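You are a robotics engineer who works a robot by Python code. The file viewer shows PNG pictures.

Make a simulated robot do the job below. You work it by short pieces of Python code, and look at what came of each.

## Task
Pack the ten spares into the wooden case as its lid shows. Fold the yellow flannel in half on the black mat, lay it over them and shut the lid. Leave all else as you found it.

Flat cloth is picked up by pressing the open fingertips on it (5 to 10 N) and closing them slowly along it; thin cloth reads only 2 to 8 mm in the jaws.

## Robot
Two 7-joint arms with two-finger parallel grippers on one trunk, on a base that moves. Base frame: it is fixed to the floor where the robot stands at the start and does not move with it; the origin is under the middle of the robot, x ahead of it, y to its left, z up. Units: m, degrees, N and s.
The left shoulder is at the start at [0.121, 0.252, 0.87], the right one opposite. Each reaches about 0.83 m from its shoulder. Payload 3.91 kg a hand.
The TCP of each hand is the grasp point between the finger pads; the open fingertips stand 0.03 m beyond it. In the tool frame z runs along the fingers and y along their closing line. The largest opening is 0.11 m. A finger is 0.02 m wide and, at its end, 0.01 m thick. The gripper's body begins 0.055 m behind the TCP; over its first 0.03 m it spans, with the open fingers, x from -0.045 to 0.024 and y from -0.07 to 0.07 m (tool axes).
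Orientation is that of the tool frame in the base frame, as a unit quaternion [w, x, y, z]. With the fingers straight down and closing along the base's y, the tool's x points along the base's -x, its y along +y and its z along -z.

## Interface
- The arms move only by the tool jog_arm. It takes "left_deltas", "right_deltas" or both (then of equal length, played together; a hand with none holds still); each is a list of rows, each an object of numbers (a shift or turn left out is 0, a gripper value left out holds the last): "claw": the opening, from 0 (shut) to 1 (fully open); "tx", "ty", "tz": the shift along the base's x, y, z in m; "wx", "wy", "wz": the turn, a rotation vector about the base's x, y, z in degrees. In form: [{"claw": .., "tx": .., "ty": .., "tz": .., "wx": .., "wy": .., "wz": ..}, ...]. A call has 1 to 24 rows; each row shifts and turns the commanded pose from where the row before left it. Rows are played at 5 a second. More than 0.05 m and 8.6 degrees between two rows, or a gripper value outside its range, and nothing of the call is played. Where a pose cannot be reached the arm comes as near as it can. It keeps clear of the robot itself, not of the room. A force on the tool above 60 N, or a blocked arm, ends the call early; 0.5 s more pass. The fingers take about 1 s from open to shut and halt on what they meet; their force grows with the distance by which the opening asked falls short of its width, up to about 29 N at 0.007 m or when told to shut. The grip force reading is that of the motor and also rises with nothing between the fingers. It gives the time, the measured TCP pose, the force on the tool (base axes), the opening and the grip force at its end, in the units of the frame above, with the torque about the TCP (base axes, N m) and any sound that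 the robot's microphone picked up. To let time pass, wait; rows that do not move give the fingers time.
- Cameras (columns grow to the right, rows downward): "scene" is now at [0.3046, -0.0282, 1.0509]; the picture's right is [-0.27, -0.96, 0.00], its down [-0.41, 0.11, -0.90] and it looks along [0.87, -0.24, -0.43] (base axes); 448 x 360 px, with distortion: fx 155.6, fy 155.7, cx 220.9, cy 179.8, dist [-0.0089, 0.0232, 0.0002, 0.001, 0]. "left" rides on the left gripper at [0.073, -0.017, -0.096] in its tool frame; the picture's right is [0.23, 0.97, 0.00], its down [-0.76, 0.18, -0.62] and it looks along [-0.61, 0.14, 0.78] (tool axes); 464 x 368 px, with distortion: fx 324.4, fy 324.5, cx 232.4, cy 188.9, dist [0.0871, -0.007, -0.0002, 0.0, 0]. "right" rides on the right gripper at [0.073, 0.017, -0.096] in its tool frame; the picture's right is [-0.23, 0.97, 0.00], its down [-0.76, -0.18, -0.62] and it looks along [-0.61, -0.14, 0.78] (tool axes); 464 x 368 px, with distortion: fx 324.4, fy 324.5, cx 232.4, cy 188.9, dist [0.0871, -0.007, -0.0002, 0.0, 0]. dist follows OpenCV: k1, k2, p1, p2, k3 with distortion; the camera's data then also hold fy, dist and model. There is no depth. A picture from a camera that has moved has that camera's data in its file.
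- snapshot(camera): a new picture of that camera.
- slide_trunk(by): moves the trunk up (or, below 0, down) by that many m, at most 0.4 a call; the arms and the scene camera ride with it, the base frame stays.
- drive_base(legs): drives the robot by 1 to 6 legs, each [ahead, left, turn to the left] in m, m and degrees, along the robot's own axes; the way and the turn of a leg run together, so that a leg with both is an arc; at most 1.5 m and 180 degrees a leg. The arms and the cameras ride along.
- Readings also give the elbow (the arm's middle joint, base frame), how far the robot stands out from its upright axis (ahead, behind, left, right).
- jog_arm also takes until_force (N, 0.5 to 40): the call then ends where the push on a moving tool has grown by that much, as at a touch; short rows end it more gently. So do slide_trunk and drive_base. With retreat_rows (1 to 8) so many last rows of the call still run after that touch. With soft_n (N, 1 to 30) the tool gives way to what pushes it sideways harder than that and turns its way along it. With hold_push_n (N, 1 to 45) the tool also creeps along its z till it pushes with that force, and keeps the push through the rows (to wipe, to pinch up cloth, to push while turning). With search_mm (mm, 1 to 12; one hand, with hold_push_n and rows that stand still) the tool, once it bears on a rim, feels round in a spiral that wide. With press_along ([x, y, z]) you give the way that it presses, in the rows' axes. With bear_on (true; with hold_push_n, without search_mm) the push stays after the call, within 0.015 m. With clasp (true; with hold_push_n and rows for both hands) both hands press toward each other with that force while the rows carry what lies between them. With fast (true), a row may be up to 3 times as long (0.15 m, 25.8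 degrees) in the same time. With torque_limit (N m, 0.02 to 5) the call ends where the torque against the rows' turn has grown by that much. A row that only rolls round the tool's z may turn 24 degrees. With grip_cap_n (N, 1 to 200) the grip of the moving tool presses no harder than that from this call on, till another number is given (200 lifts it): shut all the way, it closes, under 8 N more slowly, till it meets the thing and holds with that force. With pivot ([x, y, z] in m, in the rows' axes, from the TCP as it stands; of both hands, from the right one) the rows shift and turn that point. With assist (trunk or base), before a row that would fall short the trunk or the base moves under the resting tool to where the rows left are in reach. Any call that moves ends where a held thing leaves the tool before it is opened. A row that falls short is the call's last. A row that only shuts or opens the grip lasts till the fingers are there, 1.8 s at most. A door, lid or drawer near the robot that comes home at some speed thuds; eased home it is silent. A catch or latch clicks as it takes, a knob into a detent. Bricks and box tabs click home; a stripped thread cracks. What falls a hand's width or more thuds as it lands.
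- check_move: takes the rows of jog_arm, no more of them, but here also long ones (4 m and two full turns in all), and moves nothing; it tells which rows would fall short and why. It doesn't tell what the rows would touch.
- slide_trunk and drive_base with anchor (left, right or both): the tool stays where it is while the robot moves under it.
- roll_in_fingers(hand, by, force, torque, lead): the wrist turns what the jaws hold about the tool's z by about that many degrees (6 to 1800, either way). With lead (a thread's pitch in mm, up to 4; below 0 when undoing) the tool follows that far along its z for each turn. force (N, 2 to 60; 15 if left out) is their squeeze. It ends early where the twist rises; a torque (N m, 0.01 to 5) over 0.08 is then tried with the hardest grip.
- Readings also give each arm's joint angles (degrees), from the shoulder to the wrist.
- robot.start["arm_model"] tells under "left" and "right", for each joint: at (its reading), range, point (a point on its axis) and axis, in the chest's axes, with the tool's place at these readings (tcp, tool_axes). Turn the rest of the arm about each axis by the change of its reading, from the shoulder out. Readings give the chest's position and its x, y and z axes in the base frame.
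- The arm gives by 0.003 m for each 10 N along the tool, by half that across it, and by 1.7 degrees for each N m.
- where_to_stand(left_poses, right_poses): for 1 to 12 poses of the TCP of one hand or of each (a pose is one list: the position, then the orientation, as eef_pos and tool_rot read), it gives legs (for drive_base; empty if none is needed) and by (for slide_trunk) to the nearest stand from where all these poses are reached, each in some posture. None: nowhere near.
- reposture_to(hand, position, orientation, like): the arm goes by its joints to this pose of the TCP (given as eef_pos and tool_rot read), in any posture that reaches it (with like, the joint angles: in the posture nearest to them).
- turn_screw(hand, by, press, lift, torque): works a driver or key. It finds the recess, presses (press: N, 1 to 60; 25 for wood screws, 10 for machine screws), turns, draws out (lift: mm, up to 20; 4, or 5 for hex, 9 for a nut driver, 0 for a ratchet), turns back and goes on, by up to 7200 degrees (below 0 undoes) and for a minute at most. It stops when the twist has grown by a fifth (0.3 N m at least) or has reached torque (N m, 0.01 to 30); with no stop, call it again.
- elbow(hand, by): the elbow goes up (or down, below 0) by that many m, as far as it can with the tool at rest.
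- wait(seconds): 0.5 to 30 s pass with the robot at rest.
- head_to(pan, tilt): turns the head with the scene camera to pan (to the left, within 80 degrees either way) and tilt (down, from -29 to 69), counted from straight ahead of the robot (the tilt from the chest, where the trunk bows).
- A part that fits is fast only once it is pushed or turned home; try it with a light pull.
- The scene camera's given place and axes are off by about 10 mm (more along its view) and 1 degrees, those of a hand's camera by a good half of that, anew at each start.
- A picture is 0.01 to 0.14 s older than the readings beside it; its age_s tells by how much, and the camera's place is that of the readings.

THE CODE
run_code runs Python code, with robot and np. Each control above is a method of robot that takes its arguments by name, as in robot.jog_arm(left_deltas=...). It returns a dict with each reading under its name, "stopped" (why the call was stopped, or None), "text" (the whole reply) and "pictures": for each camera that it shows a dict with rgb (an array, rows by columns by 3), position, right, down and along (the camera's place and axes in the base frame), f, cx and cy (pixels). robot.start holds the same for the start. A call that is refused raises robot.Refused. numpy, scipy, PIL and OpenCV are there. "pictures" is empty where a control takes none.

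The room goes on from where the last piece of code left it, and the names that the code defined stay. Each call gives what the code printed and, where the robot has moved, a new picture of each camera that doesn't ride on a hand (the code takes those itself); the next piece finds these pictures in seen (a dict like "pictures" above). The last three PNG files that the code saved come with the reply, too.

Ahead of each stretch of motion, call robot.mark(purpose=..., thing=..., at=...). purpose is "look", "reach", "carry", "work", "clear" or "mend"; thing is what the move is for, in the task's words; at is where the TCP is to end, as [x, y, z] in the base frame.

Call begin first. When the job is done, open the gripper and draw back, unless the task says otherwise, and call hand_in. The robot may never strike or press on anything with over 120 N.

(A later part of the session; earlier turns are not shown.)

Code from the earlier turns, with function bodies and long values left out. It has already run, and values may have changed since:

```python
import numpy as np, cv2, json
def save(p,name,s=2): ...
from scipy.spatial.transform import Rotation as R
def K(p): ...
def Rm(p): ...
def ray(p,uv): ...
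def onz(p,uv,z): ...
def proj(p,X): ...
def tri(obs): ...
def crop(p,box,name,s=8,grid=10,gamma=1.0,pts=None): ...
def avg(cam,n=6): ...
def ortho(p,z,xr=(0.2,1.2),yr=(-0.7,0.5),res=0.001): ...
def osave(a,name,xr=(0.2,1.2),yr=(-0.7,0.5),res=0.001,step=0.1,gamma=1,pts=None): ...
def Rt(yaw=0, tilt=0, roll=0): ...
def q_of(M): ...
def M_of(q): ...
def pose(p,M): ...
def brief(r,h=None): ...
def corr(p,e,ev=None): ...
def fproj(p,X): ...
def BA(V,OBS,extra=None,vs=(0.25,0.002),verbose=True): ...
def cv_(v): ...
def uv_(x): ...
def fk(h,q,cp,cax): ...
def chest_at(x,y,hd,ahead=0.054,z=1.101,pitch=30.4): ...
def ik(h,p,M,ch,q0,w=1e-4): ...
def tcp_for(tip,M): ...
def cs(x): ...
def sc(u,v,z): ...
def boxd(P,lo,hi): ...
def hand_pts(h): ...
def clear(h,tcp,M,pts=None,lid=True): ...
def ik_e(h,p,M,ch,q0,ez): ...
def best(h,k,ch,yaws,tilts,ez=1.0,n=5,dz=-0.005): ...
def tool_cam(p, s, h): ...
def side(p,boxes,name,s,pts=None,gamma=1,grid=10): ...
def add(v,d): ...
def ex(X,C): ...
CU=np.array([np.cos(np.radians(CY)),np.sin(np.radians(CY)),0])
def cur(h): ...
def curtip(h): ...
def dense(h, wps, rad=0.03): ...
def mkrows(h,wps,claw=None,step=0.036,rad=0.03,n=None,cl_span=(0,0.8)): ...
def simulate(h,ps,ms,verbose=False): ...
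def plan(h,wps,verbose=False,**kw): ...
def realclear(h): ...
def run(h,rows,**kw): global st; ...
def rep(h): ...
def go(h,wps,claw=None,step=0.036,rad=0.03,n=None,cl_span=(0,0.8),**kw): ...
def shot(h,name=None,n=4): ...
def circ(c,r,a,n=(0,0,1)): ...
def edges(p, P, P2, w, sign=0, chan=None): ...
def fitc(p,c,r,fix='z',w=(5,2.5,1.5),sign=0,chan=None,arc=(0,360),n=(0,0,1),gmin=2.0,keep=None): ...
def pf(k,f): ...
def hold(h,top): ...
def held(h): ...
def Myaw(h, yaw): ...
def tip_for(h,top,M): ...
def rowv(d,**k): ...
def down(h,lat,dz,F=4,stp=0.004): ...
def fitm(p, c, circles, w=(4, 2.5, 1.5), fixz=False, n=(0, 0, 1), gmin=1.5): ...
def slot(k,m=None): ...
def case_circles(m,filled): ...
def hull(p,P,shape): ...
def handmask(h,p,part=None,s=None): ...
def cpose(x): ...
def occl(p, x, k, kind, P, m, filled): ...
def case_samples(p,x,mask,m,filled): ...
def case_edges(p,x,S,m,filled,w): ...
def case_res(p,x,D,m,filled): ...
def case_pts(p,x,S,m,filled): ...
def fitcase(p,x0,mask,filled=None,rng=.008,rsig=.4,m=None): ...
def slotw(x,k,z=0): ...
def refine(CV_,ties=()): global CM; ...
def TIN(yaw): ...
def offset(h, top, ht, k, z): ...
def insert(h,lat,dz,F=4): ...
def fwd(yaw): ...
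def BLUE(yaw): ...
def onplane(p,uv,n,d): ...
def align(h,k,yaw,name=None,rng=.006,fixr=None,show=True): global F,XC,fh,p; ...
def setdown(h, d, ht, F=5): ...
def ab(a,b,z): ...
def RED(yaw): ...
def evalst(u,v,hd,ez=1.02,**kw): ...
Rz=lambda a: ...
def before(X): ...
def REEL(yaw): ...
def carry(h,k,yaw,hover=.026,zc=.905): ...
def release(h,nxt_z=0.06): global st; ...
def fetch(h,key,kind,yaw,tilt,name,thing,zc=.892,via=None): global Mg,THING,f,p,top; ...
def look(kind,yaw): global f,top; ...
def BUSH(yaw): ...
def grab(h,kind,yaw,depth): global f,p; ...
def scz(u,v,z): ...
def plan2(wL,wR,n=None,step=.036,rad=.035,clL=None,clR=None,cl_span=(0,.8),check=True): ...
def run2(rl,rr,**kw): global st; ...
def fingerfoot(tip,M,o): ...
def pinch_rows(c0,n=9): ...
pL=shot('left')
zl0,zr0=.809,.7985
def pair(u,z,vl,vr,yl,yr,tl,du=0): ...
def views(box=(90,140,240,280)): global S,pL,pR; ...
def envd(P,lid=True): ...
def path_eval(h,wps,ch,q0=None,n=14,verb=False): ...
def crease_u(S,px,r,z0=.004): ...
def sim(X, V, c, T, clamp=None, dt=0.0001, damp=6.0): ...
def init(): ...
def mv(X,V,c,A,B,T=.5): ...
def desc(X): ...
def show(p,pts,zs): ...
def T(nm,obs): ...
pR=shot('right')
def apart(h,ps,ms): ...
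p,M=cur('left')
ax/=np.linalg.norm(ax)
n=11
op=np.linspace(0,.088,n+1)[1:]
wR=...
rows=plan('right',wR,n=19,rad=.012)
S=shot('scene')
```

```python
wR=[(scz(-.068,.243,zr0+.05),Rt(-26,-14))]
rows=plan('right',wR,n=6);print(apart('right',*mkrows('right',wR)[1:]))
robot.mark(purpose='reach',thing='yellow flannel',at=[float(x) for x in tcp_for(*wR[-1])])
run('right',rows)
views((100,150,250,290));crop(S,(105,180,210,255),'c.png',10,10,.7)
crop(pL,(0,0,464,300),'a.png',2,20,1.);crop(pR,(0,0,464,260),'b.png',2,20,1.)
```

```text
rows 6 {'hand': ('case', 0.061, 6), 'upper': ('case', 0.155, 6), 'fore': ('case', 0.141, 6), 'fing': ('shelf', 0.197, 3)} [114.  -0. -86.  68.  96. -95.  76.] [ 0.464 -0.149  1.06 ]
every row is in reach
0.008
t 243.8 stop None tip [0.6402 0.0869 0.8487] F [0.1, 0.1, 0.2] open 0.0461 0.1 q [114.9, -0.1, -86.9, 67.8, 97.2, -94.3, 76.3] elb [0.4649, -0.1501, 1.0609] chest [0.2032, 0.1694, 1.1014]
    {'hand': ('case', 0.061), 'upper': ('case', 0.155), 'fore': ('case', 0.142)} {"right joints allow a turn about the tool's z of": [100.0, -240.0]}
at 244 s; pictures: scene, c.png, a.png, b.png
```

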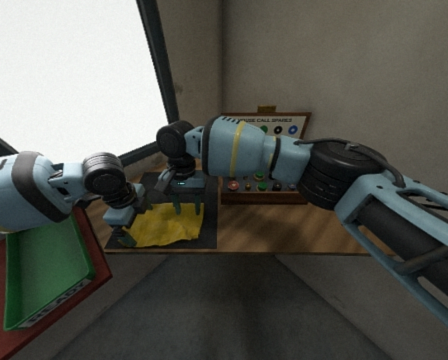

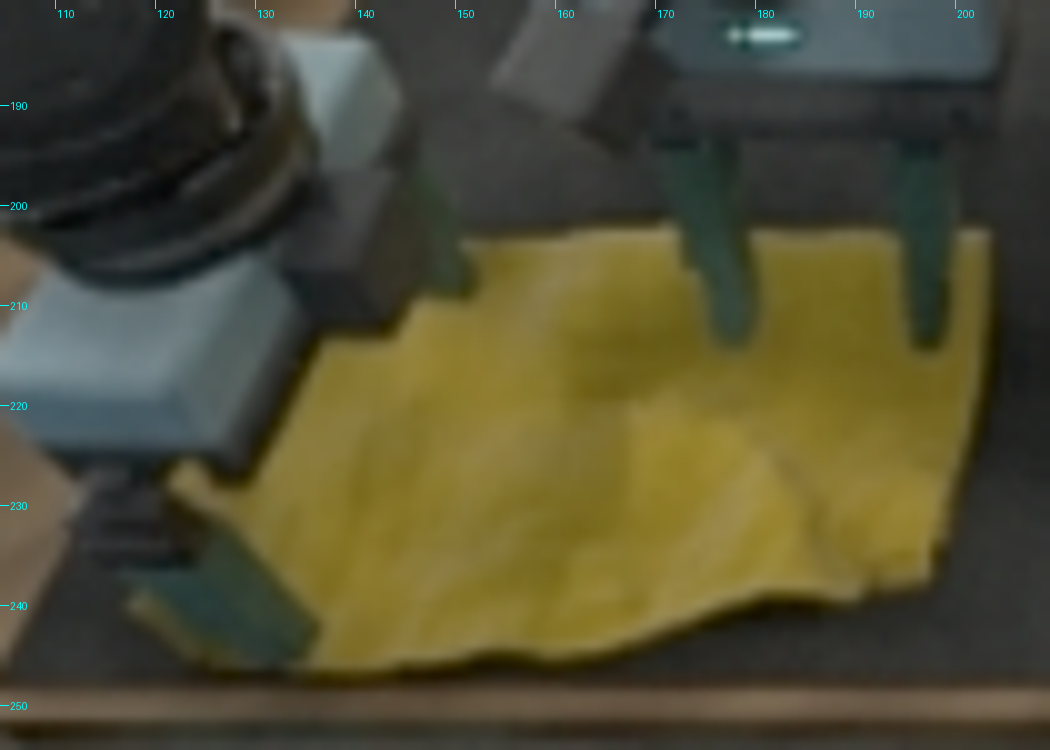

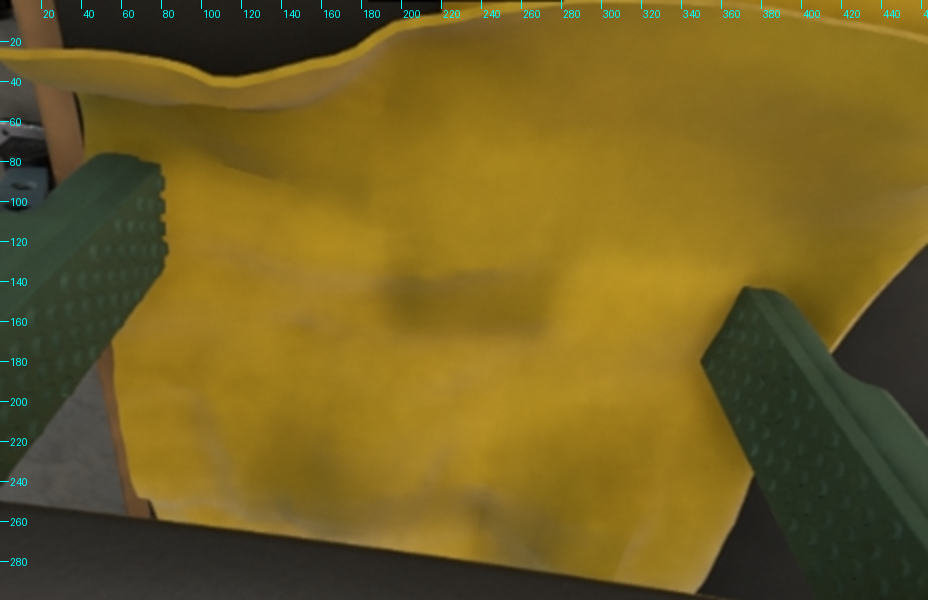

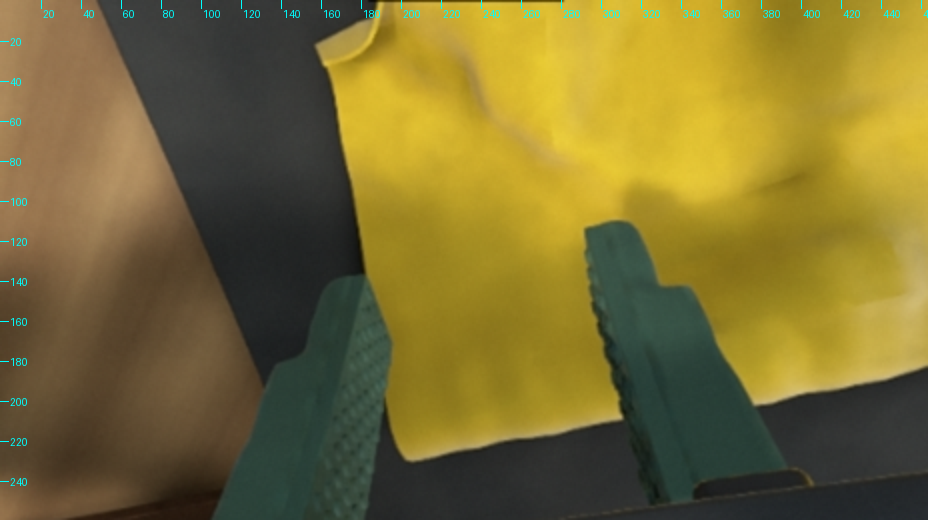

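```python
show(pR,[('creaseR',(203,229)),('crease',(300,211)),('crease',(440,188)),('ear',(158,22)),('ear2',(163,32)),('side',(178,110))],(.802,.81,.818))
show(S,[('top',(140,246.5)),('top',(162,245.3)),('top',(181,239.2)),('top',(197,237.5)),('NL',(121.5,226.5)),('crease',(152,203.6)),('crease',(170,202.5)),('crease',(203,202.7))],(.808,.816,.824))
p,M=cur('left');print([cs(p+M@np.array([0,s*.06,.03]))[0].round(4) for s in(-1,1)])
```

```text
creaseR [(-0.003, 0.2), (-0.007, 0.202), (-0.012, 0.205)]
crease [(-0.003, 0.265), (-0.007, 0.264), (-0.012, 0.264)]
crease [(-0.001, 0.346), (-0.005, 0.342), (-0.01, 0.338)]
ear [(-0.125, 0.212), (-0.125, 0.214), (-0.124, 0.216)]
ear2 [(-0.121, 0.213), (-0.12, 0.215), (-0.12, 0.217)]
side [(-0.082, 0.208), (-0.083, 0.21), (-0.084, 0.212)]
top [(-0.15, 0.372), (-0.153, 0.368), (-0.156, 0.364)]
top [(-0.146, 0.312), (-0.149, 0.309), (-0.153, 0.305)]
top [(-0.129, 0.262), (-0.132, 0.259), (-0.136, 0.257)]
top [(-0.123, 0.216), (-0.127, 0.215), (-0.131, 0.213)]
NL [(-0.089, 0.452), (-0.093, 0.446), (-0.098, 0.441)]
crease [(-0.003, 0.386), (-0.009, 0.381), (-0.015, 0.377)]
crease [(0.002, 0.324), (-0.004, 0.321), (-0.01, 0.318)]
crease [(0.001, 0.209), (-0.005, 0.208), (-0.011, 0.207)]
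[array([-0.141 ,  0.3927,  0.0055]), array([-0.0211,  0.3874,  0.0061])]
at 244 s; pictures: none, as the robot has not moved
```

```python
p,M=cur('left');piv=p+M@np.array([0,-.06,.03])
rv=np.cross(ax,[0,0,1.]);rv*=np.radians(2.2)   # lifts the far finger
Rr=R.from_rotvec(rv).as_matrix();print((Rr@(M@np.array([0,.12,0])))[2])
dp=piv+Rr@(p-piv)-p
wR=[(scz(-.042,.249,zr0+.03),Rt(-26,-4)),(scz(-.035,.25,zr0+.0045),Rt(-26,0))]
rr=plan('right',wR,n=6);print(apart('right',*mkrows('right',wR)[1:]))
rl=[rowv(dp/6,**dict(zip(('wx','wy','wz'),map(float,np.degrees(rv)/6)))) for i in range(6)]
w=np.array([.5,1,1,1,1,1,1,.5]);w/=w.sum()
rl+=[rowv(ax*.036*a) for a in w];rr+=[rowv(ax*.021*a) for a in w]
robot.mark(purpose='work',thing='yellow flannel',at=[float(x) for x in p+ax*.036])
run2(rl,rr);print(cs(curtip('left')),cs(curtip('right')))
views((100,150,250,290));crop(S,(105,180,210,255),'c.png',10,10,.7)
crop(pL,(0,0,464,300),'a.png',2,20,1.);crop(pR,(0,0,464,260),'b.png',2,20,1.)
```

```text
0.005140860266260992
rows 6 {'hand': ('case', 0.038, 6), 'upper': ('case', 0.148, 6), 'fore': ('case', 0.118, 6), 'fing': ('shelf', 0.201, 0)} [114.  -1. -93.  70.  85. -85.  79.] [ 0.465 -0.147  1.051]
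every row is in reach
0.025
t 246.9 stop None tip [0.7196 0.2116 0.8107] F [-1.8, 1.3, 2.2] open 0.1098 1.1 q [114.0, 41.2, -91.9, 99.5, 82.9, -83.7, -39.9] elb [0.615, 0.506, 1.061] chest [0.2031, 0.1693, 1.1017]
    {'hand': ('tab', 0.083), 'upper': ('w1', 0.121), 'fore': ('w1', 0.121)} {"left joints allow a turn about the tool's z of": [130.0, -210.0], "right joints allow a turn about the tool's z of": [100.0, -240.0]}
t 246.9 stop None tip [0.6908 0.0706 0.8032] F [-0.5, -0.1, -0.2] open 0.0461 0.1 q [113.2, -2.0, -91.6, 64.2, 84.4, -85.8, 74.1] elb [0.466, -0.1389, 1.049] chest [0.2031, 0.1693, 1.1017]
    {'hand': ('case', 0.038), 'upper': ('case', 0.148), 'fore': ('case', 0.114)} {"left joints allow a turn about the tool's z of": [130.0, -210.0], "right joints allow a turn about the tool's z of": [100.0, -240.0]}
[[-0.0463  0.3893  0.0077]] [[-0.0143  0.249   0.0002]]
at 247 s; pictures: scene, c.png, a.png, b.png
```

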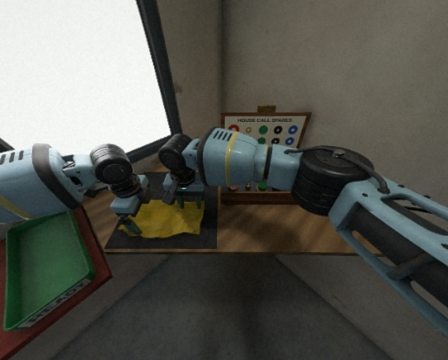

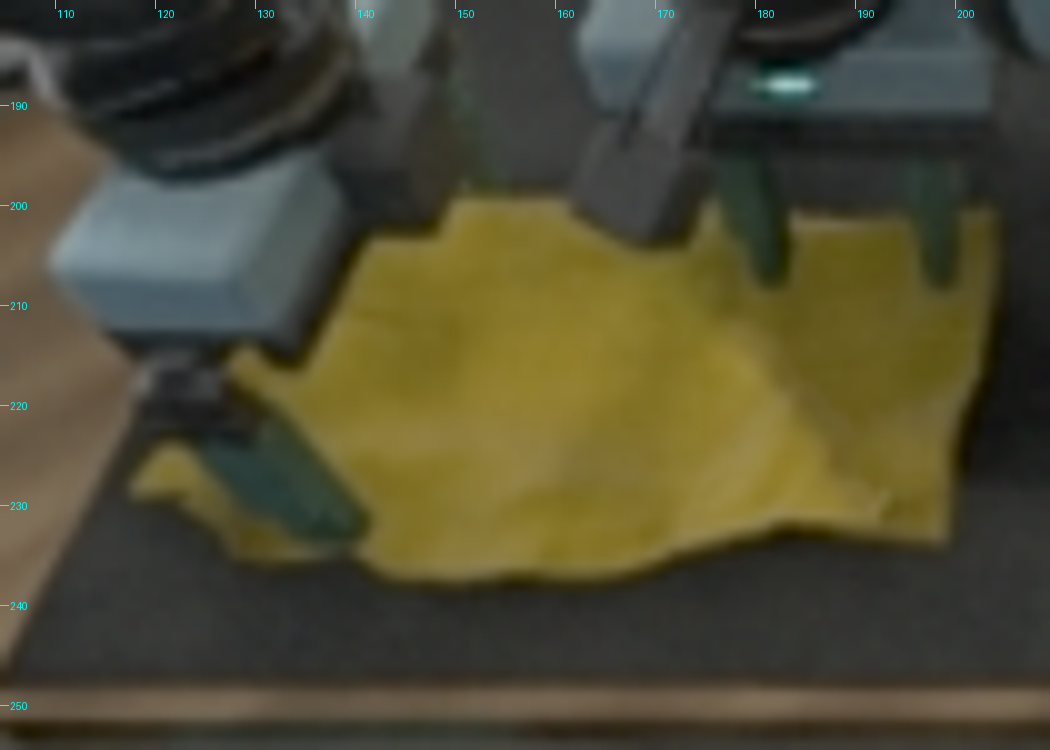

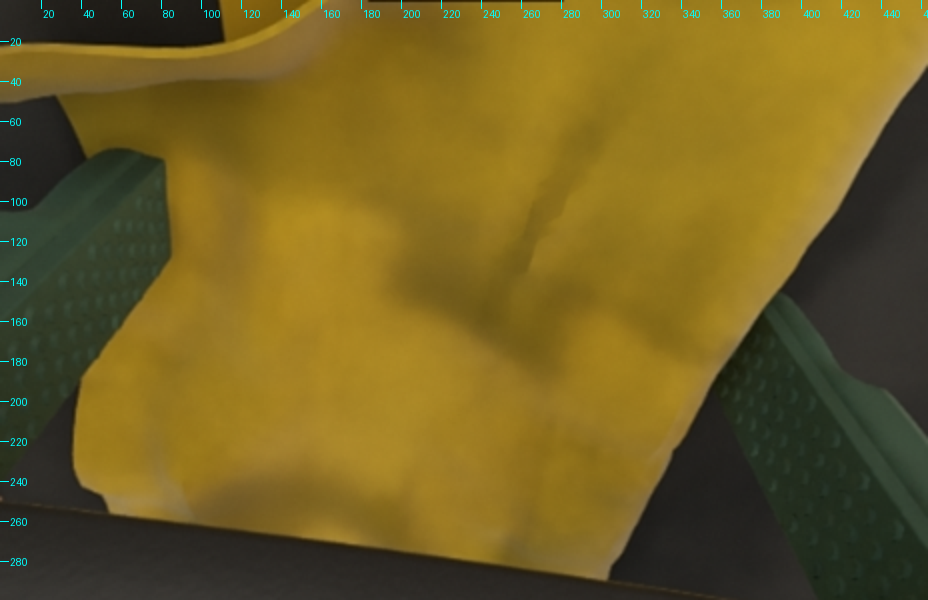

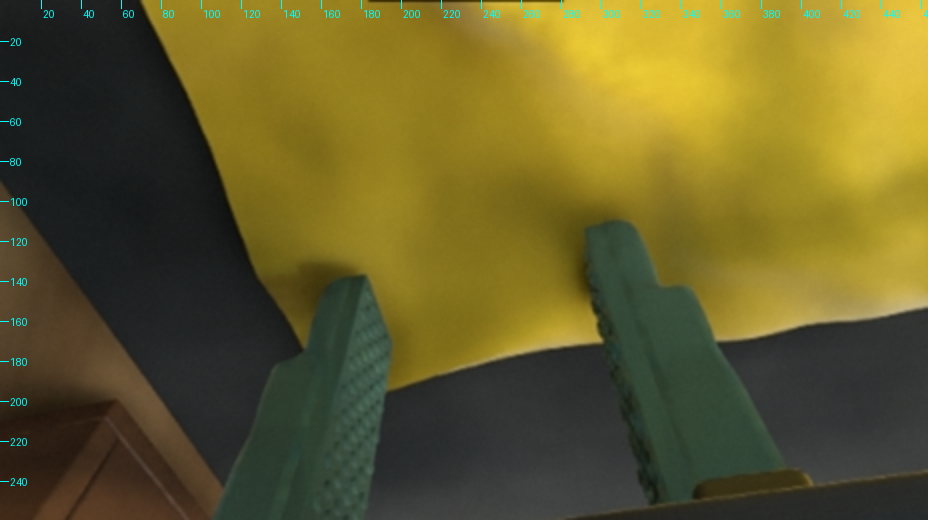

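```python
p,M=cur('left');t0=curtip('left')
wL=[(t0+np.array([0,0,.045]),M),(scz(-.025,.415,zl0+.065),Rt(-70,0)),(scz(-.016,.420,zl0+.042),Rt(-27,0))]
wR=[(curtip('right')+np.array([0,0,.025]),cur('right')[1]),(scz(-.012,.238,zr0+.04),Rt(-27,0))]
rl,rr=plan2(wL,wR,n=15,rad=.02,clL=.295,clR=.295,cl_span=(.3,.9))
robot.mark(purpose='reach',thing='yellow flannel',at=[float(x) for x in tcp_for(*wL[-1])])
run2(rl,rr);print(cs(curtip('left')),cs(curtip('right')))
views((100,150,250,290));crop(S,(105,180,210,255),'c.png',10,10,.7)
crop(pL,(0,0,464,260),'a.png',2,20,1.);crop(pR,(0,0,464,260),'b.png',2,20,1.)
```

```text
left 15 {'hand': ('w1', 0.082, 14), 'upper': ('w1', 0.12, 1), 'fore': ('w1', 0.109, 15), 'fing': ('shelf', 0.083, 0)} [117.  40. -89.  90.  88. -89.  41.] [0.618 0.501 1.078]
right 15 {'hand': ('case', 0.037, 0), 'upper': ('case', 0.148, 0), 'fore': ('case', 0.114, 0), 'fing': ('lid', 0.183, 14)} [116.   0. -90.  68.  86. -89.  76.] [ 0.465 -0.153  1.068]
hands apart 0.017
every row is in reach
t 250.4 stop None tip [0.7601 0.2267 0.8504] F [-0.2, 0.5, 0.0] open 0.0324 0.1 q [117.2, 40.1, -89.1, 90.2, 87.2, -89.3, 41.6] elb [0.6179, 0.4989, 1.0781] chest [0.2034, 0.1695, 1.1022]
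    {'hand': ('w1', 0.082), 'upper': ('w1', 0.12), 'fore': ('w1', 0.11)} {"left joints allow a turn about the tool's z of": [210.0, -130.0], "right joints allow a turn about the tool's z of": [100.0, -240.0]}
t 250.4 stop None tip [0.6896 0.0587 0.8383] F [-0.1, -0.3, 0.1] open 0.0338 0.1 q [116.7, 0.5, -90.7, 67.7, 86.9, -87.9, 76.3] elb [0.4649, -0.1532, 1.0711] chest [0.2034, 0.1695, 1.1022]
    {'hand': ('case', 0.061), 'upper': ('case', 0.163), 'fore': ('case', 0.142)} {"left joints allow a turn about the tool's z of": [210.0, -130.0], "right joints allow a turn about the tool's z of": [100.0, -240.0]}
[[-0.0157  0.4198  0.0474]] [[-0.0105  0.2377  0.0353]]
at 250 s; pictures: scene, c.png, a.png, b.png
```

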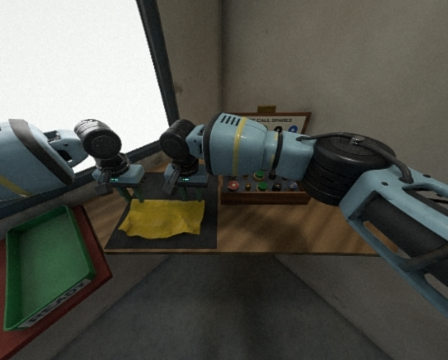

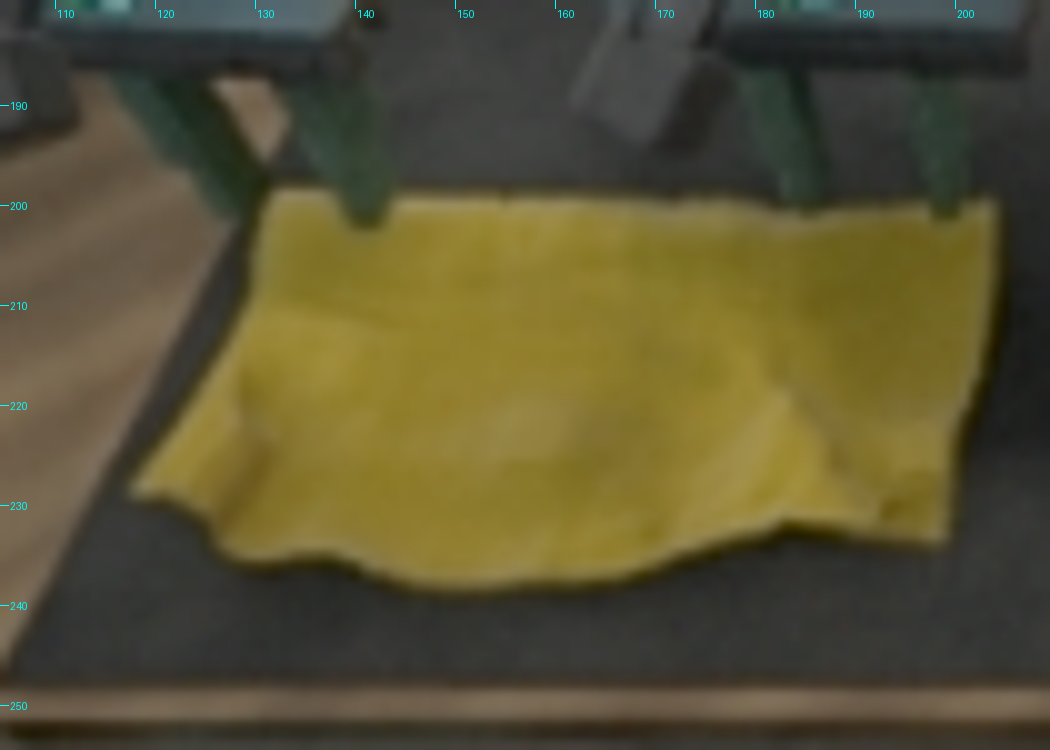

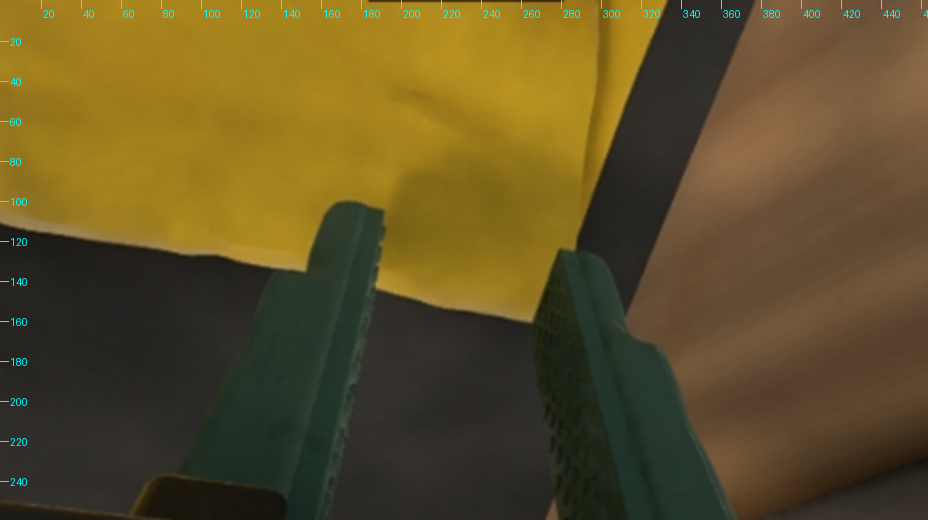

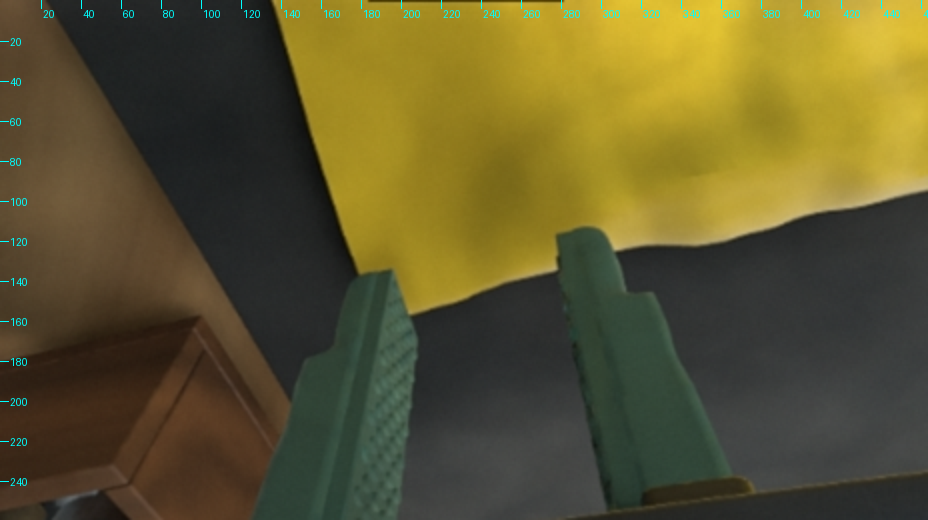

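```python
wL=[(scz(-.088,.405,zl0+.042),Rt(-27,-6))]
wR=[(scz(-.085,.255,zr0+.042),Rt(-27,-6))]
rl,rr=plan2(wL,wR,n=5,clL=0.,clR=0.,cl_span=(0,.8))
robot.mark(purpose='reach',thing='yellow flannel',at=[float(x) for x in tcp_for(*wL[-1])])
run2(rl,rr);print(cs(curtip('left')),cs(curtip('right')))
S0=S;views((100,150,250,290));crop(S,(105,180,210,255),'c.png',10,10,.7)
crop(pL,(0,0,464,260),'a.png',2,20,1.);crop(pR,(0,0,464,260),'b.png',2,20,1.)
```

```text
left 5 {'hand': ('w1', 0.083, 0), 'upper': ('w1', 0.119, 2), 'fore': ('w1', 0.11, 0), 'fing': ('shelf', 0.085, 5)} [117.  45. -89. 103.  92. -93.  50.] [0.61  0.525 1.077]
right 5 {'hand': ('case', 0.061, 0), 'upper': ('case', 0.157, 5), 'fore': ('case', 0.142, 0), 'fing': ('lid', 0.183, 0)} [115.   0. -89.  77.  91. -90.  86.] [ 0.465 -0.153  1.064]
hands apart 0.017
every row is in reach
t 251.9 stop None tip [0.6884 0.2432 0.8504] F [-0.3, 0.7, 0.0] open 0.0 22.7 q [117.2, 44.7, -90.1, 103.0, 92.2, -92.3, 49.3] elb [0.61, 0.525, 1.0801] chest [0.2033, 0.1693, 1.1034]
    {'hand': ('tray', 0.111), 'upper': ('w1', 0.119), 'fore': ('w1', 0.119)} {"left joints allow a turn about the tool's z of": [220.0, -120.0], "right joints allow a turn about the tool's z of": [90.0, -250.0]}
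t 251.9 stop None tip [0.6283 0.1057 0.8397] F [-0.3, 0.1, -0.1] open 0.0 22.9 q [115.1, 0.3, -89.3, 77.5, 90.8, -90.1, 86.0] elb [0.465, -0.1521, 1.064] chest [0.2033, 0.1693, 1.1034]
    {'hand': ('case', 0.074), 'upper': ('case', 0.157), 'fore': ('case', 0.151)} {"left joints allow a turn about the tool's z of": [220.0, -120.0], "right joints allow a turn about the tool's z of": [90.0, -250.0]}
[[-0.0879  0.4052  0.0474]] [[-0.0857  0.2551  0.0367]]
at 252 s; pictures: scene, c.png, a.png, b.png
```

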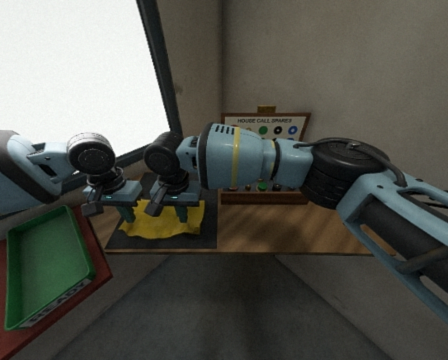

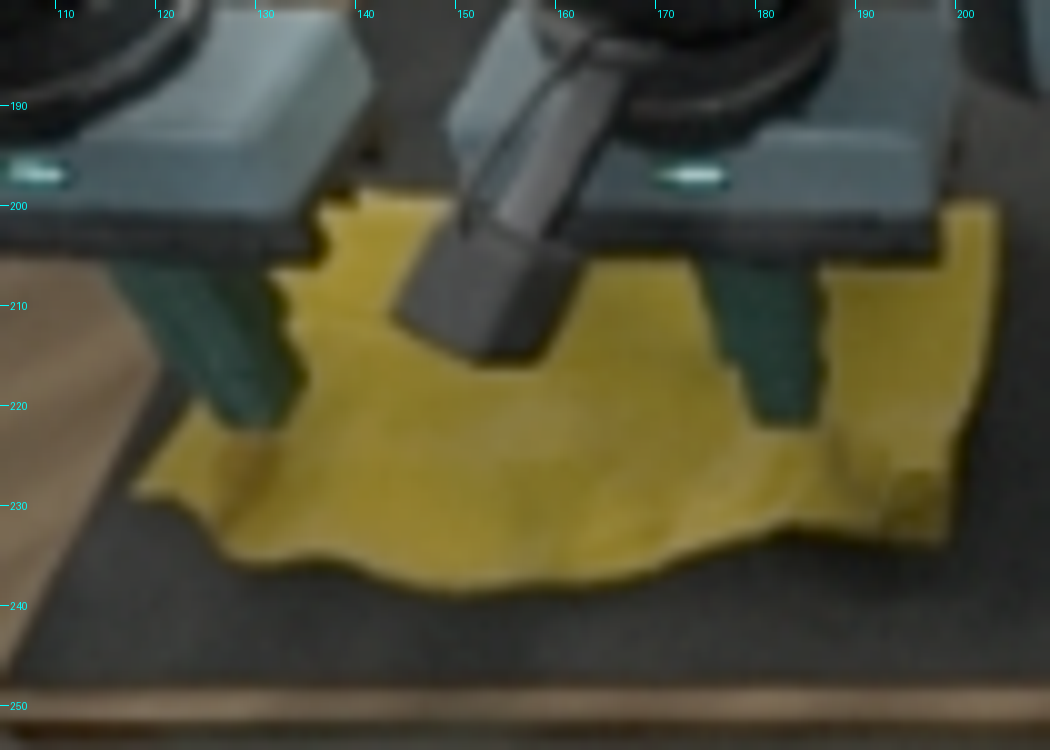

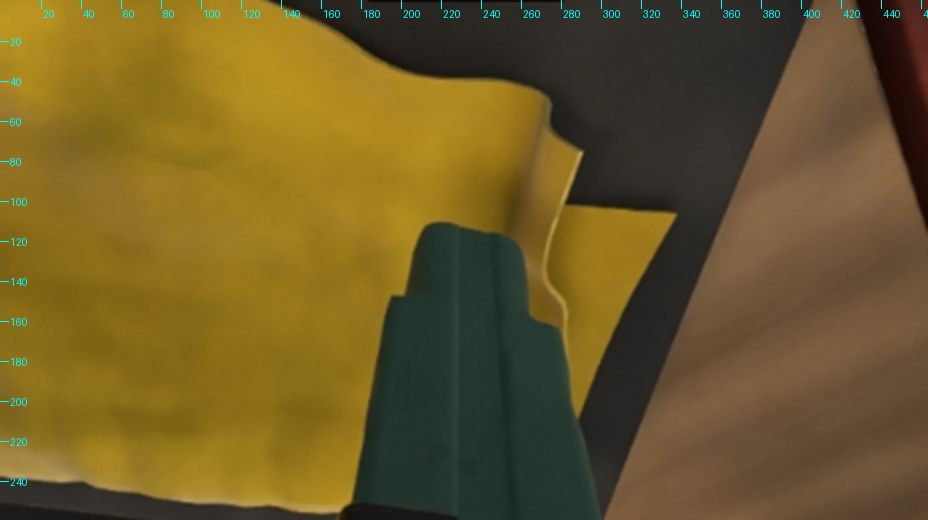

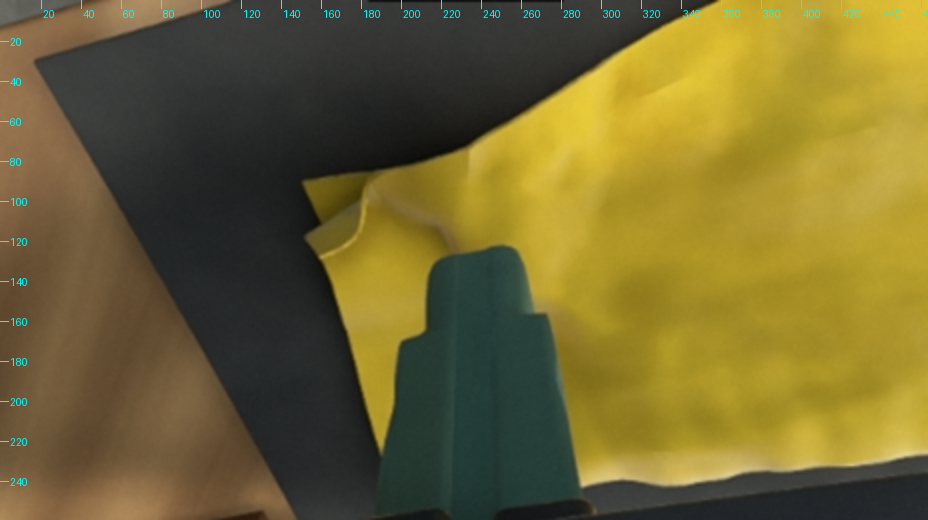

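```python
show(pL,[('NL',(338,106)),('flange tip',(290,75)),('flange base',(268,44)),('base',(252,105)),('flange',(272,135)),('edge',(210,37)),('edge',(140,3)),('botedge',(283,102)),('crease',(170,255)),('crease',(40,240))],(.808,.816,.824,.832))
show(pR,[('NR',(151,90)),('ear',(152,118)),('eartip',(161,128)),('ridge',(186,90)),('ridge',(222,112)),('edge',(234,73)),('edge',(300,30)),('edge',(350,3)),('crease',(300,241)),('crease',(450,229))],(.799,.807,.815,.823))
```

```text
NL [(-0.095, 0.461), (-0.097, 0.457), (-0.099, 0.454), (-0.102, 0.451)]
flange tip [(-0.106, 0.432), (-0.107, 0.43), (-0.109, 0.428), (-0.111, 0.426)]
flange base [(-0.117, 0.419), (-0.118, 0.417), (-0.119, 0.416), (-0.12, 0.415)]
base [(-0.089, 0.417), (-0.091, 0.416), (-0.093, 0.415), (-0.096, 0.414)]
flange [(-0.075, 0.432), (-0.078, 0.43), (-0.081, 0.428), (-0.084, 0.426)]
edge [(-0.115, 0.392), (-0.116, 0.392), (-0.117, 0.392), (-0.119, 0.392)]
edge [(-0.122, 0.361), (-0.123, 0.363), (-0.124, 0.364), (-0.125, 0.366)]
botedge [(-0.093, 0.433), (-0.095, 0.431), (-0.097, 0.429), (-0.099, 0.427)]
crease [(0.021, 0.385), (0.013, 0.386), (0.005, 0.386), (-0.003, 0.386)]
crease [(0.019, 0.306), (0.011, 0.31), (0.003, 0.314), (-0.004, 0.319)]
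NR [(-0.11, 0.212), (-0.111, 0.215), (-0.113, 0.218), (-0.115, 0.22)]
ear [(-0.096, 0.207), (-0.098, 0.21), (-0.1, 0.212), (-0.102, 0.215)]
eartip [(-0.089, 0.209), (-0.092, 0.212), (-0.094, 0.215), (-0.097, 0.218)]
ridge [(-0.105, 0.23), (-0.107, 0.232), (-0.109, 0.234), (-0.111, 0.236)]
ridge [(-0.089, 0.245), (-0.092, 0.246), (-0.094, 0.247), (-0.097, 0.249)]
edge [(-0.107, 0.257), (-0.109, 0.257), (-0.111, 0.258), (-0.112, 0.259)]
edge [(-0.117, 0.292), (-0.119, 0.291), (-0.12, 0.29), (-0.121, 0.289)]
edge [(-0.122, 0.314), (-0.123, 0.312), (-0.124, 0.31), (-0.125, 0.308)]
crease [(0.013, 0.272), (0.006, 0.272), (-0.001, 0.272), (-0.009, 0.272)]
crease [(0.025, 0.366), (0.017, 0.361), (0.009, 0.357), (0.001, 0.352)]
at 252 s; pictures: none, as the robot has not moved
```

```python
wL=[(scz(-.097,.3995,zl0+.025),Rt(-27,-2)),(scz(-.099,.399,zl0+.004),Rt(-27,0))]
wR=[(scz(-.014,.238,zr0+.04),Rt(-27,0))]
rl,rr=plan2(wL,wR,n=5,rad=.01,clL=0.,clR=.295,cl_span=(0.2,.9))
robot.mark(purpose='work',thing='yellow flannel',at=[float(x) for x in tcp_for(*wL[-1])])
run2(rl,rr)
p,M=cur('left');ay=M[:,1].copy();ay[2]=0;ay/=np.linalg.norm(ay)
op=np.linspace(0,.048,7)[1:]
rows=[{'claw':0.}]*4+[rowv(ay*.004,claw=float(o/.11)) for o in op]+[{'claw':.048/.11}]
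st=robot.jog_arm(left_deltas=rows,hold_push_n=4,press_along=[0,0,-1]);rep('left');print(cs(curtip('left')))
views((100,150,250,290));crop(S,(105,180,210,255),'c.png',10,10,.7)
crop(pL,(0,0,464,260),'a.png',2,20,1.);crop(pR,(0,0,464,260),'b.png',2,20,1.)
```

```text
left 5 {'hand': ('tray', 0.074, 5), 'upper': ('w1', 0.119, 0), 'fore': ('w1', 0.119, 0), 'fing': ('shelf', 0.08, 4)} [113.  47. -92. 111.  83. -85.  55.] [0.602 0.54  1.063]
right 5 {'hand': ('case', 0.062, 4), 'upper': ('case', 0.157, 0), 'fore': ('case', 0.143, 5), 'fing': ('lid', 0.191, 5)} [117.   1. -91.  68.  87. -88.  77.] [ 0.465 -0.154  1.071]
hands apart 0.015
every row is in reach
t 253.3 stop None tip [0.6759 0.2422 0.8135] F [0.0, 0.2, -0.2] open 0.0 22.7 q [113.2, 47.3, -91.6, 110.4, 83.0, -85.6, 54.9] elb [0.602, 0.54, 1.0619] chest [0.203, 0.1694, 1.1034]
    {'hand': ('tray', 0.075), 'upper': ('w1', 0.121), 'fore': ('w1', 0.121)} {"left joints allow a turn about the tool's z of": [220.0, -120.0], "right joints allow a turn about the tool's z of": [90.0, -240.0]}
t 253.3 stop None tip [0.6861 0.06   0.839 ] F [-0.5, -0.1, -0.2] open 0.0324 0.0 q [115.9, 0.7, -89.6, 68.6, 85.8, -88.6, 76.6] elb [0.464, -0.1551, 1.0679] chest [0.203, 0.1694, 1.1034]
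    {'hand': ('case', 0.063), 'upper': ('case', 0.161), 'fore': ('case', 0.143)} {"left joints allow a turn about the tool's z of": [220.0, -120.0], "right joints allow a turn about the tool's z of": [90.0, -240.0]}
t 255.6 stop None tip [0.6862 0.2624 0.8091] F [-1.9, -1.7, 4.3] open 0.0472 0.0 q [112.3, 50.4, -91.2, 109.9, 82.6, -84.7, 51.0] elb [0.5942, 0.556, 1.06] chest [0.2028, 0.1692, 1.1034]
    {'hand': ('tray', 0.061), 'upper': ('w1', 0.123), 'fore': ('w1', 0.123)} {"left joints allow a turn about the tool's z of": [220.0, -120.0]}
[[-0.0978  0.4217  0.0061]]
at 256 s; pictures: scene, c.png, a.png, b.png
```

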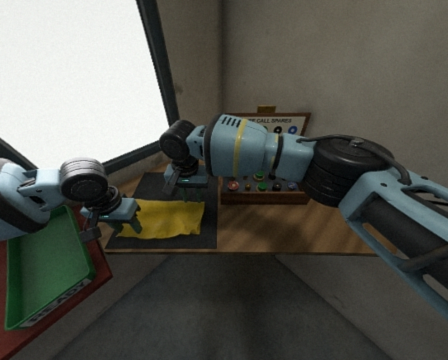

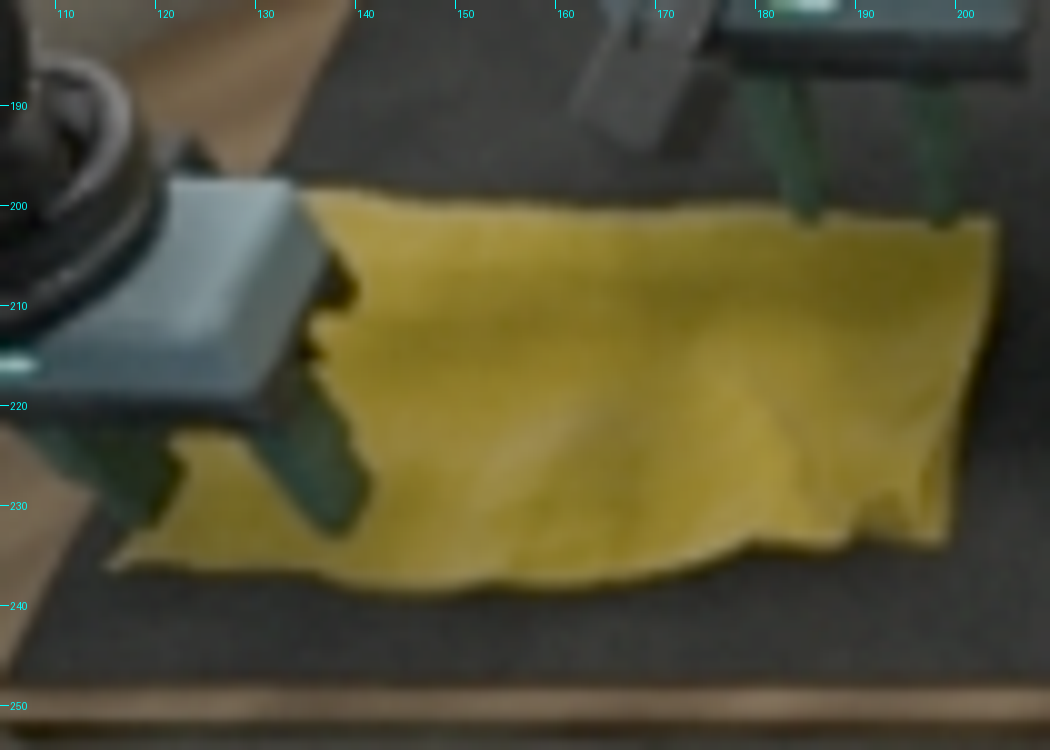

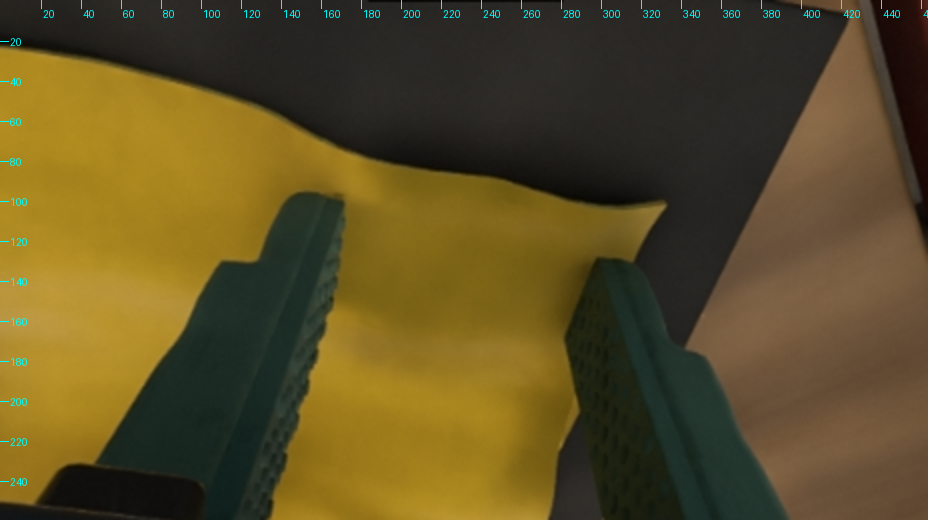

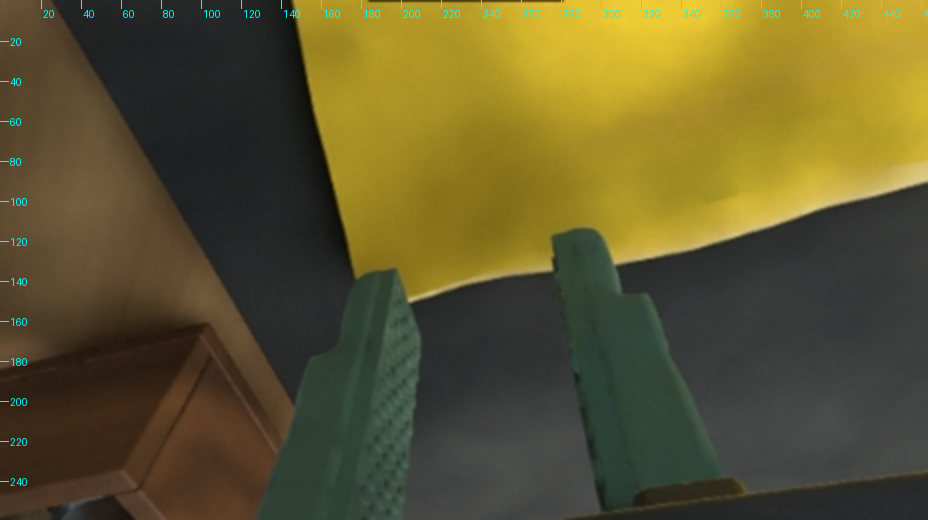

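```python
wL=[(curtip('left')+np.array([0,0,.03]),cur('left')[1]),(scz(-.04,.421,zl0+.05),Rt(-27,0)),(scz(-.015,.420,zl0+.036),Rt(-27,0)),(scz(-.015,.420,zl0+.0055),Rt(-27,0))]
wR=[(scz(-.016,.238,zr0+.0055),Rt(-27,0))]
rl,rr=plan2(wL,wR,n=10,rad=.015,clL=.295,clR=.295,cl_span=(.25,.7))
w=np.array([.6,1,1,1,1,.5]);w/=w.sum();fw=fwd(-27)
rl+=[rowv(fw*.024*a) for a in w];rr+=[rowv(fw*.012*a) for a in w]
robot.mark(purpose='work',thing='yellow flannel',at=[float(x) for x in tcp_for(*wL[-1])+fw*.024])
run2(rl,rr);print(cs(curtip('left')),cs(curtip('right')))
views((100,150,250,290));crop(S,(105,180,210,255),'c.png',10,10,.7)
crop(pL,(0,0,464,260),'a.png',2,20,1.);crop(pR,(0,0,464,260),'b.png',2,20,1.)
```

```text
left 10 {'hand': ('tray', 0.061, 0), 'upper': ('w1', 0.12, 4), 'fore': ('w1', 0.108, 9), 'fing': ('shelf', 0.048, 0)} [113.  40. -90.  89.  85. -86.  41.] [0.617 0.498 1.06 ]
right 10 {'hand': ('case', 0.03, 10), 'upper': ('case', 0.147, 9), 'fore': ('case', 0.113, 9), 'fing': ('lid', 0.187, 0)} [113.   0. -92.  68.  84. -86.  76.] [ 0.463 -0.152  1.05 ]
hands apart 0.041
every row is in reach
t 259.1 stop None tip [0.7828 0.2169 0.8131] F [-0.3, 0.1, 0.1] open 0.031 0.2 q [113.1, 36.5, -89.1, 82.1, 84.9, -85.8, 37.2] elb [0.622, 0.4799, 1.0569] chest [0.2034, 0.1696, 1.1024]
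    {'hand': ('w1', 0.064), 'upper': ('w1', 0.123), 'fore': ('w1', 0.091)} {"left joints allow a turn about the tool's z of": [210.0, -130.0], "right joints allow a turn about the tool's z of": [100.0, -240.0]}
t 259.1 stop None tip [0.6965 0.0563 0.8041] F [-0.7, -0.1, -0.2] open 0.0324 0.0 q [113.5, -0.7, -92.0, 64.0, 84.7, -85.2, 73.7] elb [0.465, -0.146, 1.0519] chest [0.2034, 0.1696, 1.1024]
    {'hand': ('case', 0.031), 'upper': ('case', 0.149), 'fore': ('case', 0.111)} {"left joints allow a turn about the tool's z of": [210.0, -130.0], "right joints allow a turn about the tool's z of": [100.0, -240.0]}
[[0.009  0.4203 0.0101]] [[-0.0032  0.2383  0.0011]]
at 259 s; pictures: scene, c.png, a.png, b.png
```

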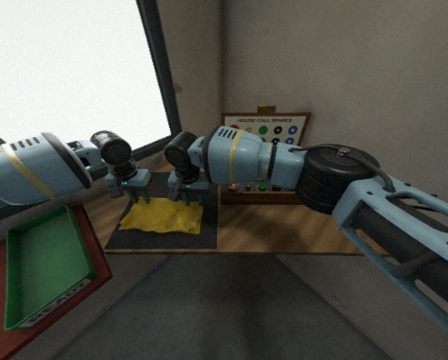

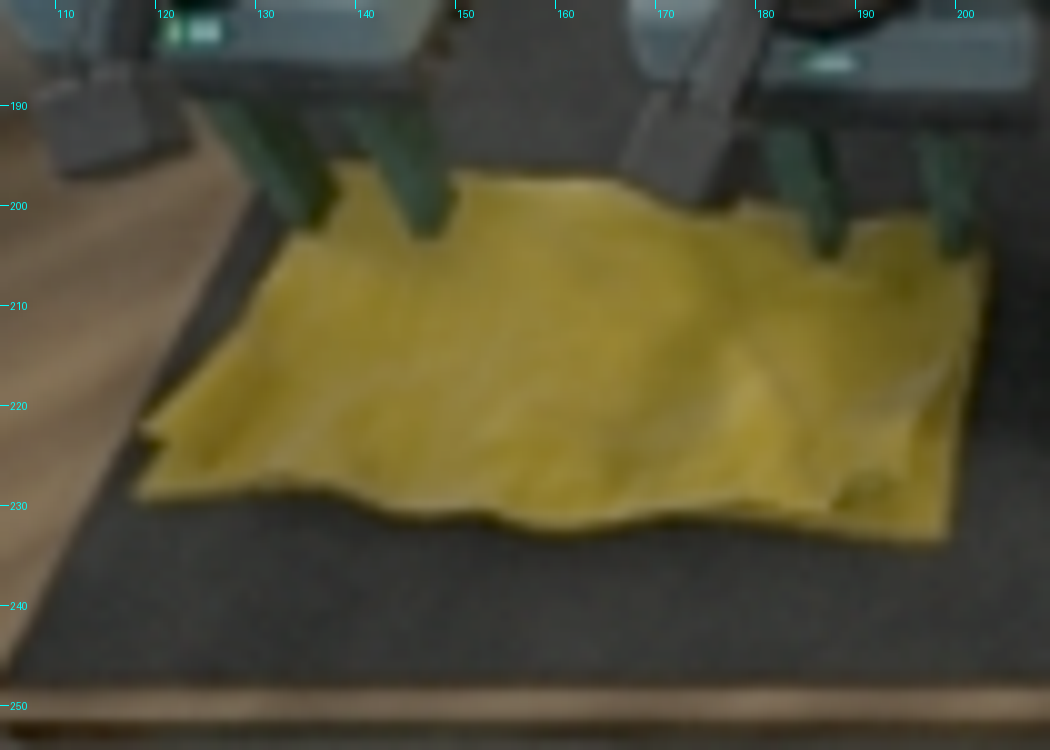

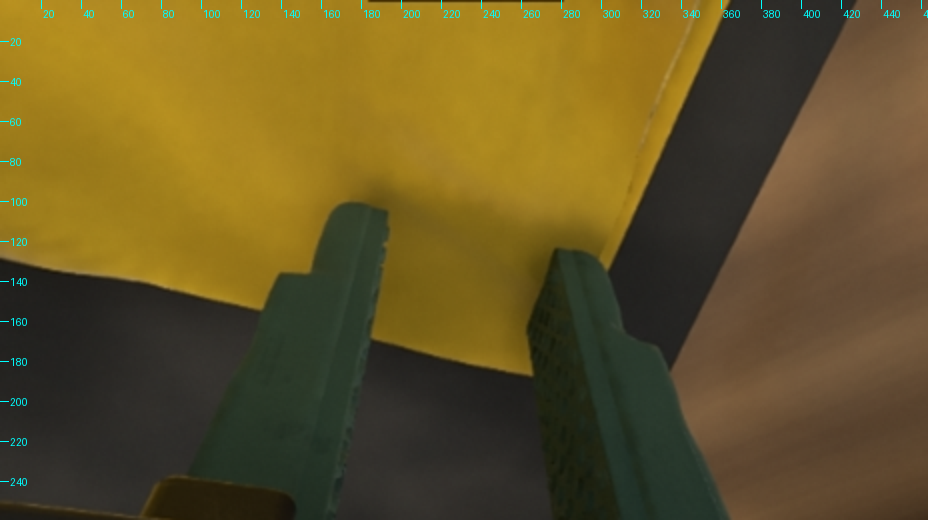

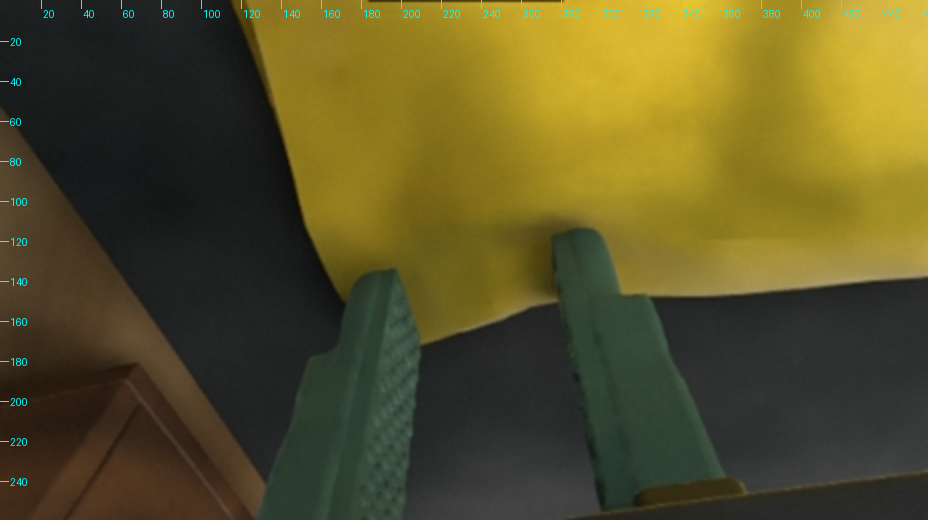

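```python
show(pL,[('crease',(190,170)),('crease',(260,186)),('crease',(130,154)),('side top',(298,128)),('side bot',(306,128))],(.809,.813,.817))
show(pR,[('crease',(212,171)),('crease',(275,150)),('crease',(320,147)),('side',(168,148))],(.80,.804,.808))
for h in('left','right'):
    print(h,cs(fingerfoot(curtip(h),cur(h)[1],st[h+'_opening']))[:,:2].round(3).tolist())
show(S,[('NL',(117.7,229)),('NR',(199.3,233.5)),('TL',(118.3,222.3)),('TR',(193,227.5)),('mid',(160,232.3))],(.808,.82))
```

```text
crease [(0.031, 0.406), (0.028, 0.406), (0.025, 0.406)]
crease [(0.034, 0.439), (0.031, 0.438), (0.028, 0.437)]
crease [(0.028, 0.381), (0.025, 0.382), (0.022, 0.382)]
side top [(0.002, 0.446), (0.0, 0.445), (-0.001, 0.444)]
side bot [(0.002, 0.45), (-0.0, 0.448), (-0.002, 0.447)]
crease [(0.01, 0.22), (0.007, 0.221), (0.004, 0.223)]
crease [(0.006, 0.252), (0.004, 0.252), (0.001, 0.252)]
crease [(0.01, 0.272), (0.007, 0.272), (0.005, 0.271)]
side [(-0.008, 0.205), (-0.01, 0.206), (-0.012, 0.208)]
left [[0.018, 0.404], [0.018, 0.395], [0.02, 0.435], [0.02, 0.444], [0.008, 0.405], [0.008, 0.396], [0.01, 0.436], [0.01, 0.445], [-0.002, 0.405], [-0.002, 0.396], [-0.0, 0.436], [-0.0, 0.445]]
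right [[0.006, 0.222], [0.006, 0.213], [0.008, 0.254], [0.008, 0.263], [-0.004, 0.222], [-0.004, 0.213], [-0.002, 0.254], [-0.002, 0.263], [-0.014, 0.223], [-0.014, 0.214], [-0.012, 0.255], [-0.012, 0.264]]
NL [(-0.097, 0.46), (-0.103, 0.452)]
NR [(-0.111, 0.211), (-0.116, 0.209)]
TL [(-0.074, 0.469), (-0.081, 0.461)]
TR [(-0.091, 0.232), (-0.098, 0.229)]
mid [(-0.107, 0.329), (-0.113, 0.324)]
at 259 s; pictures: none, as the robot has not moved
```

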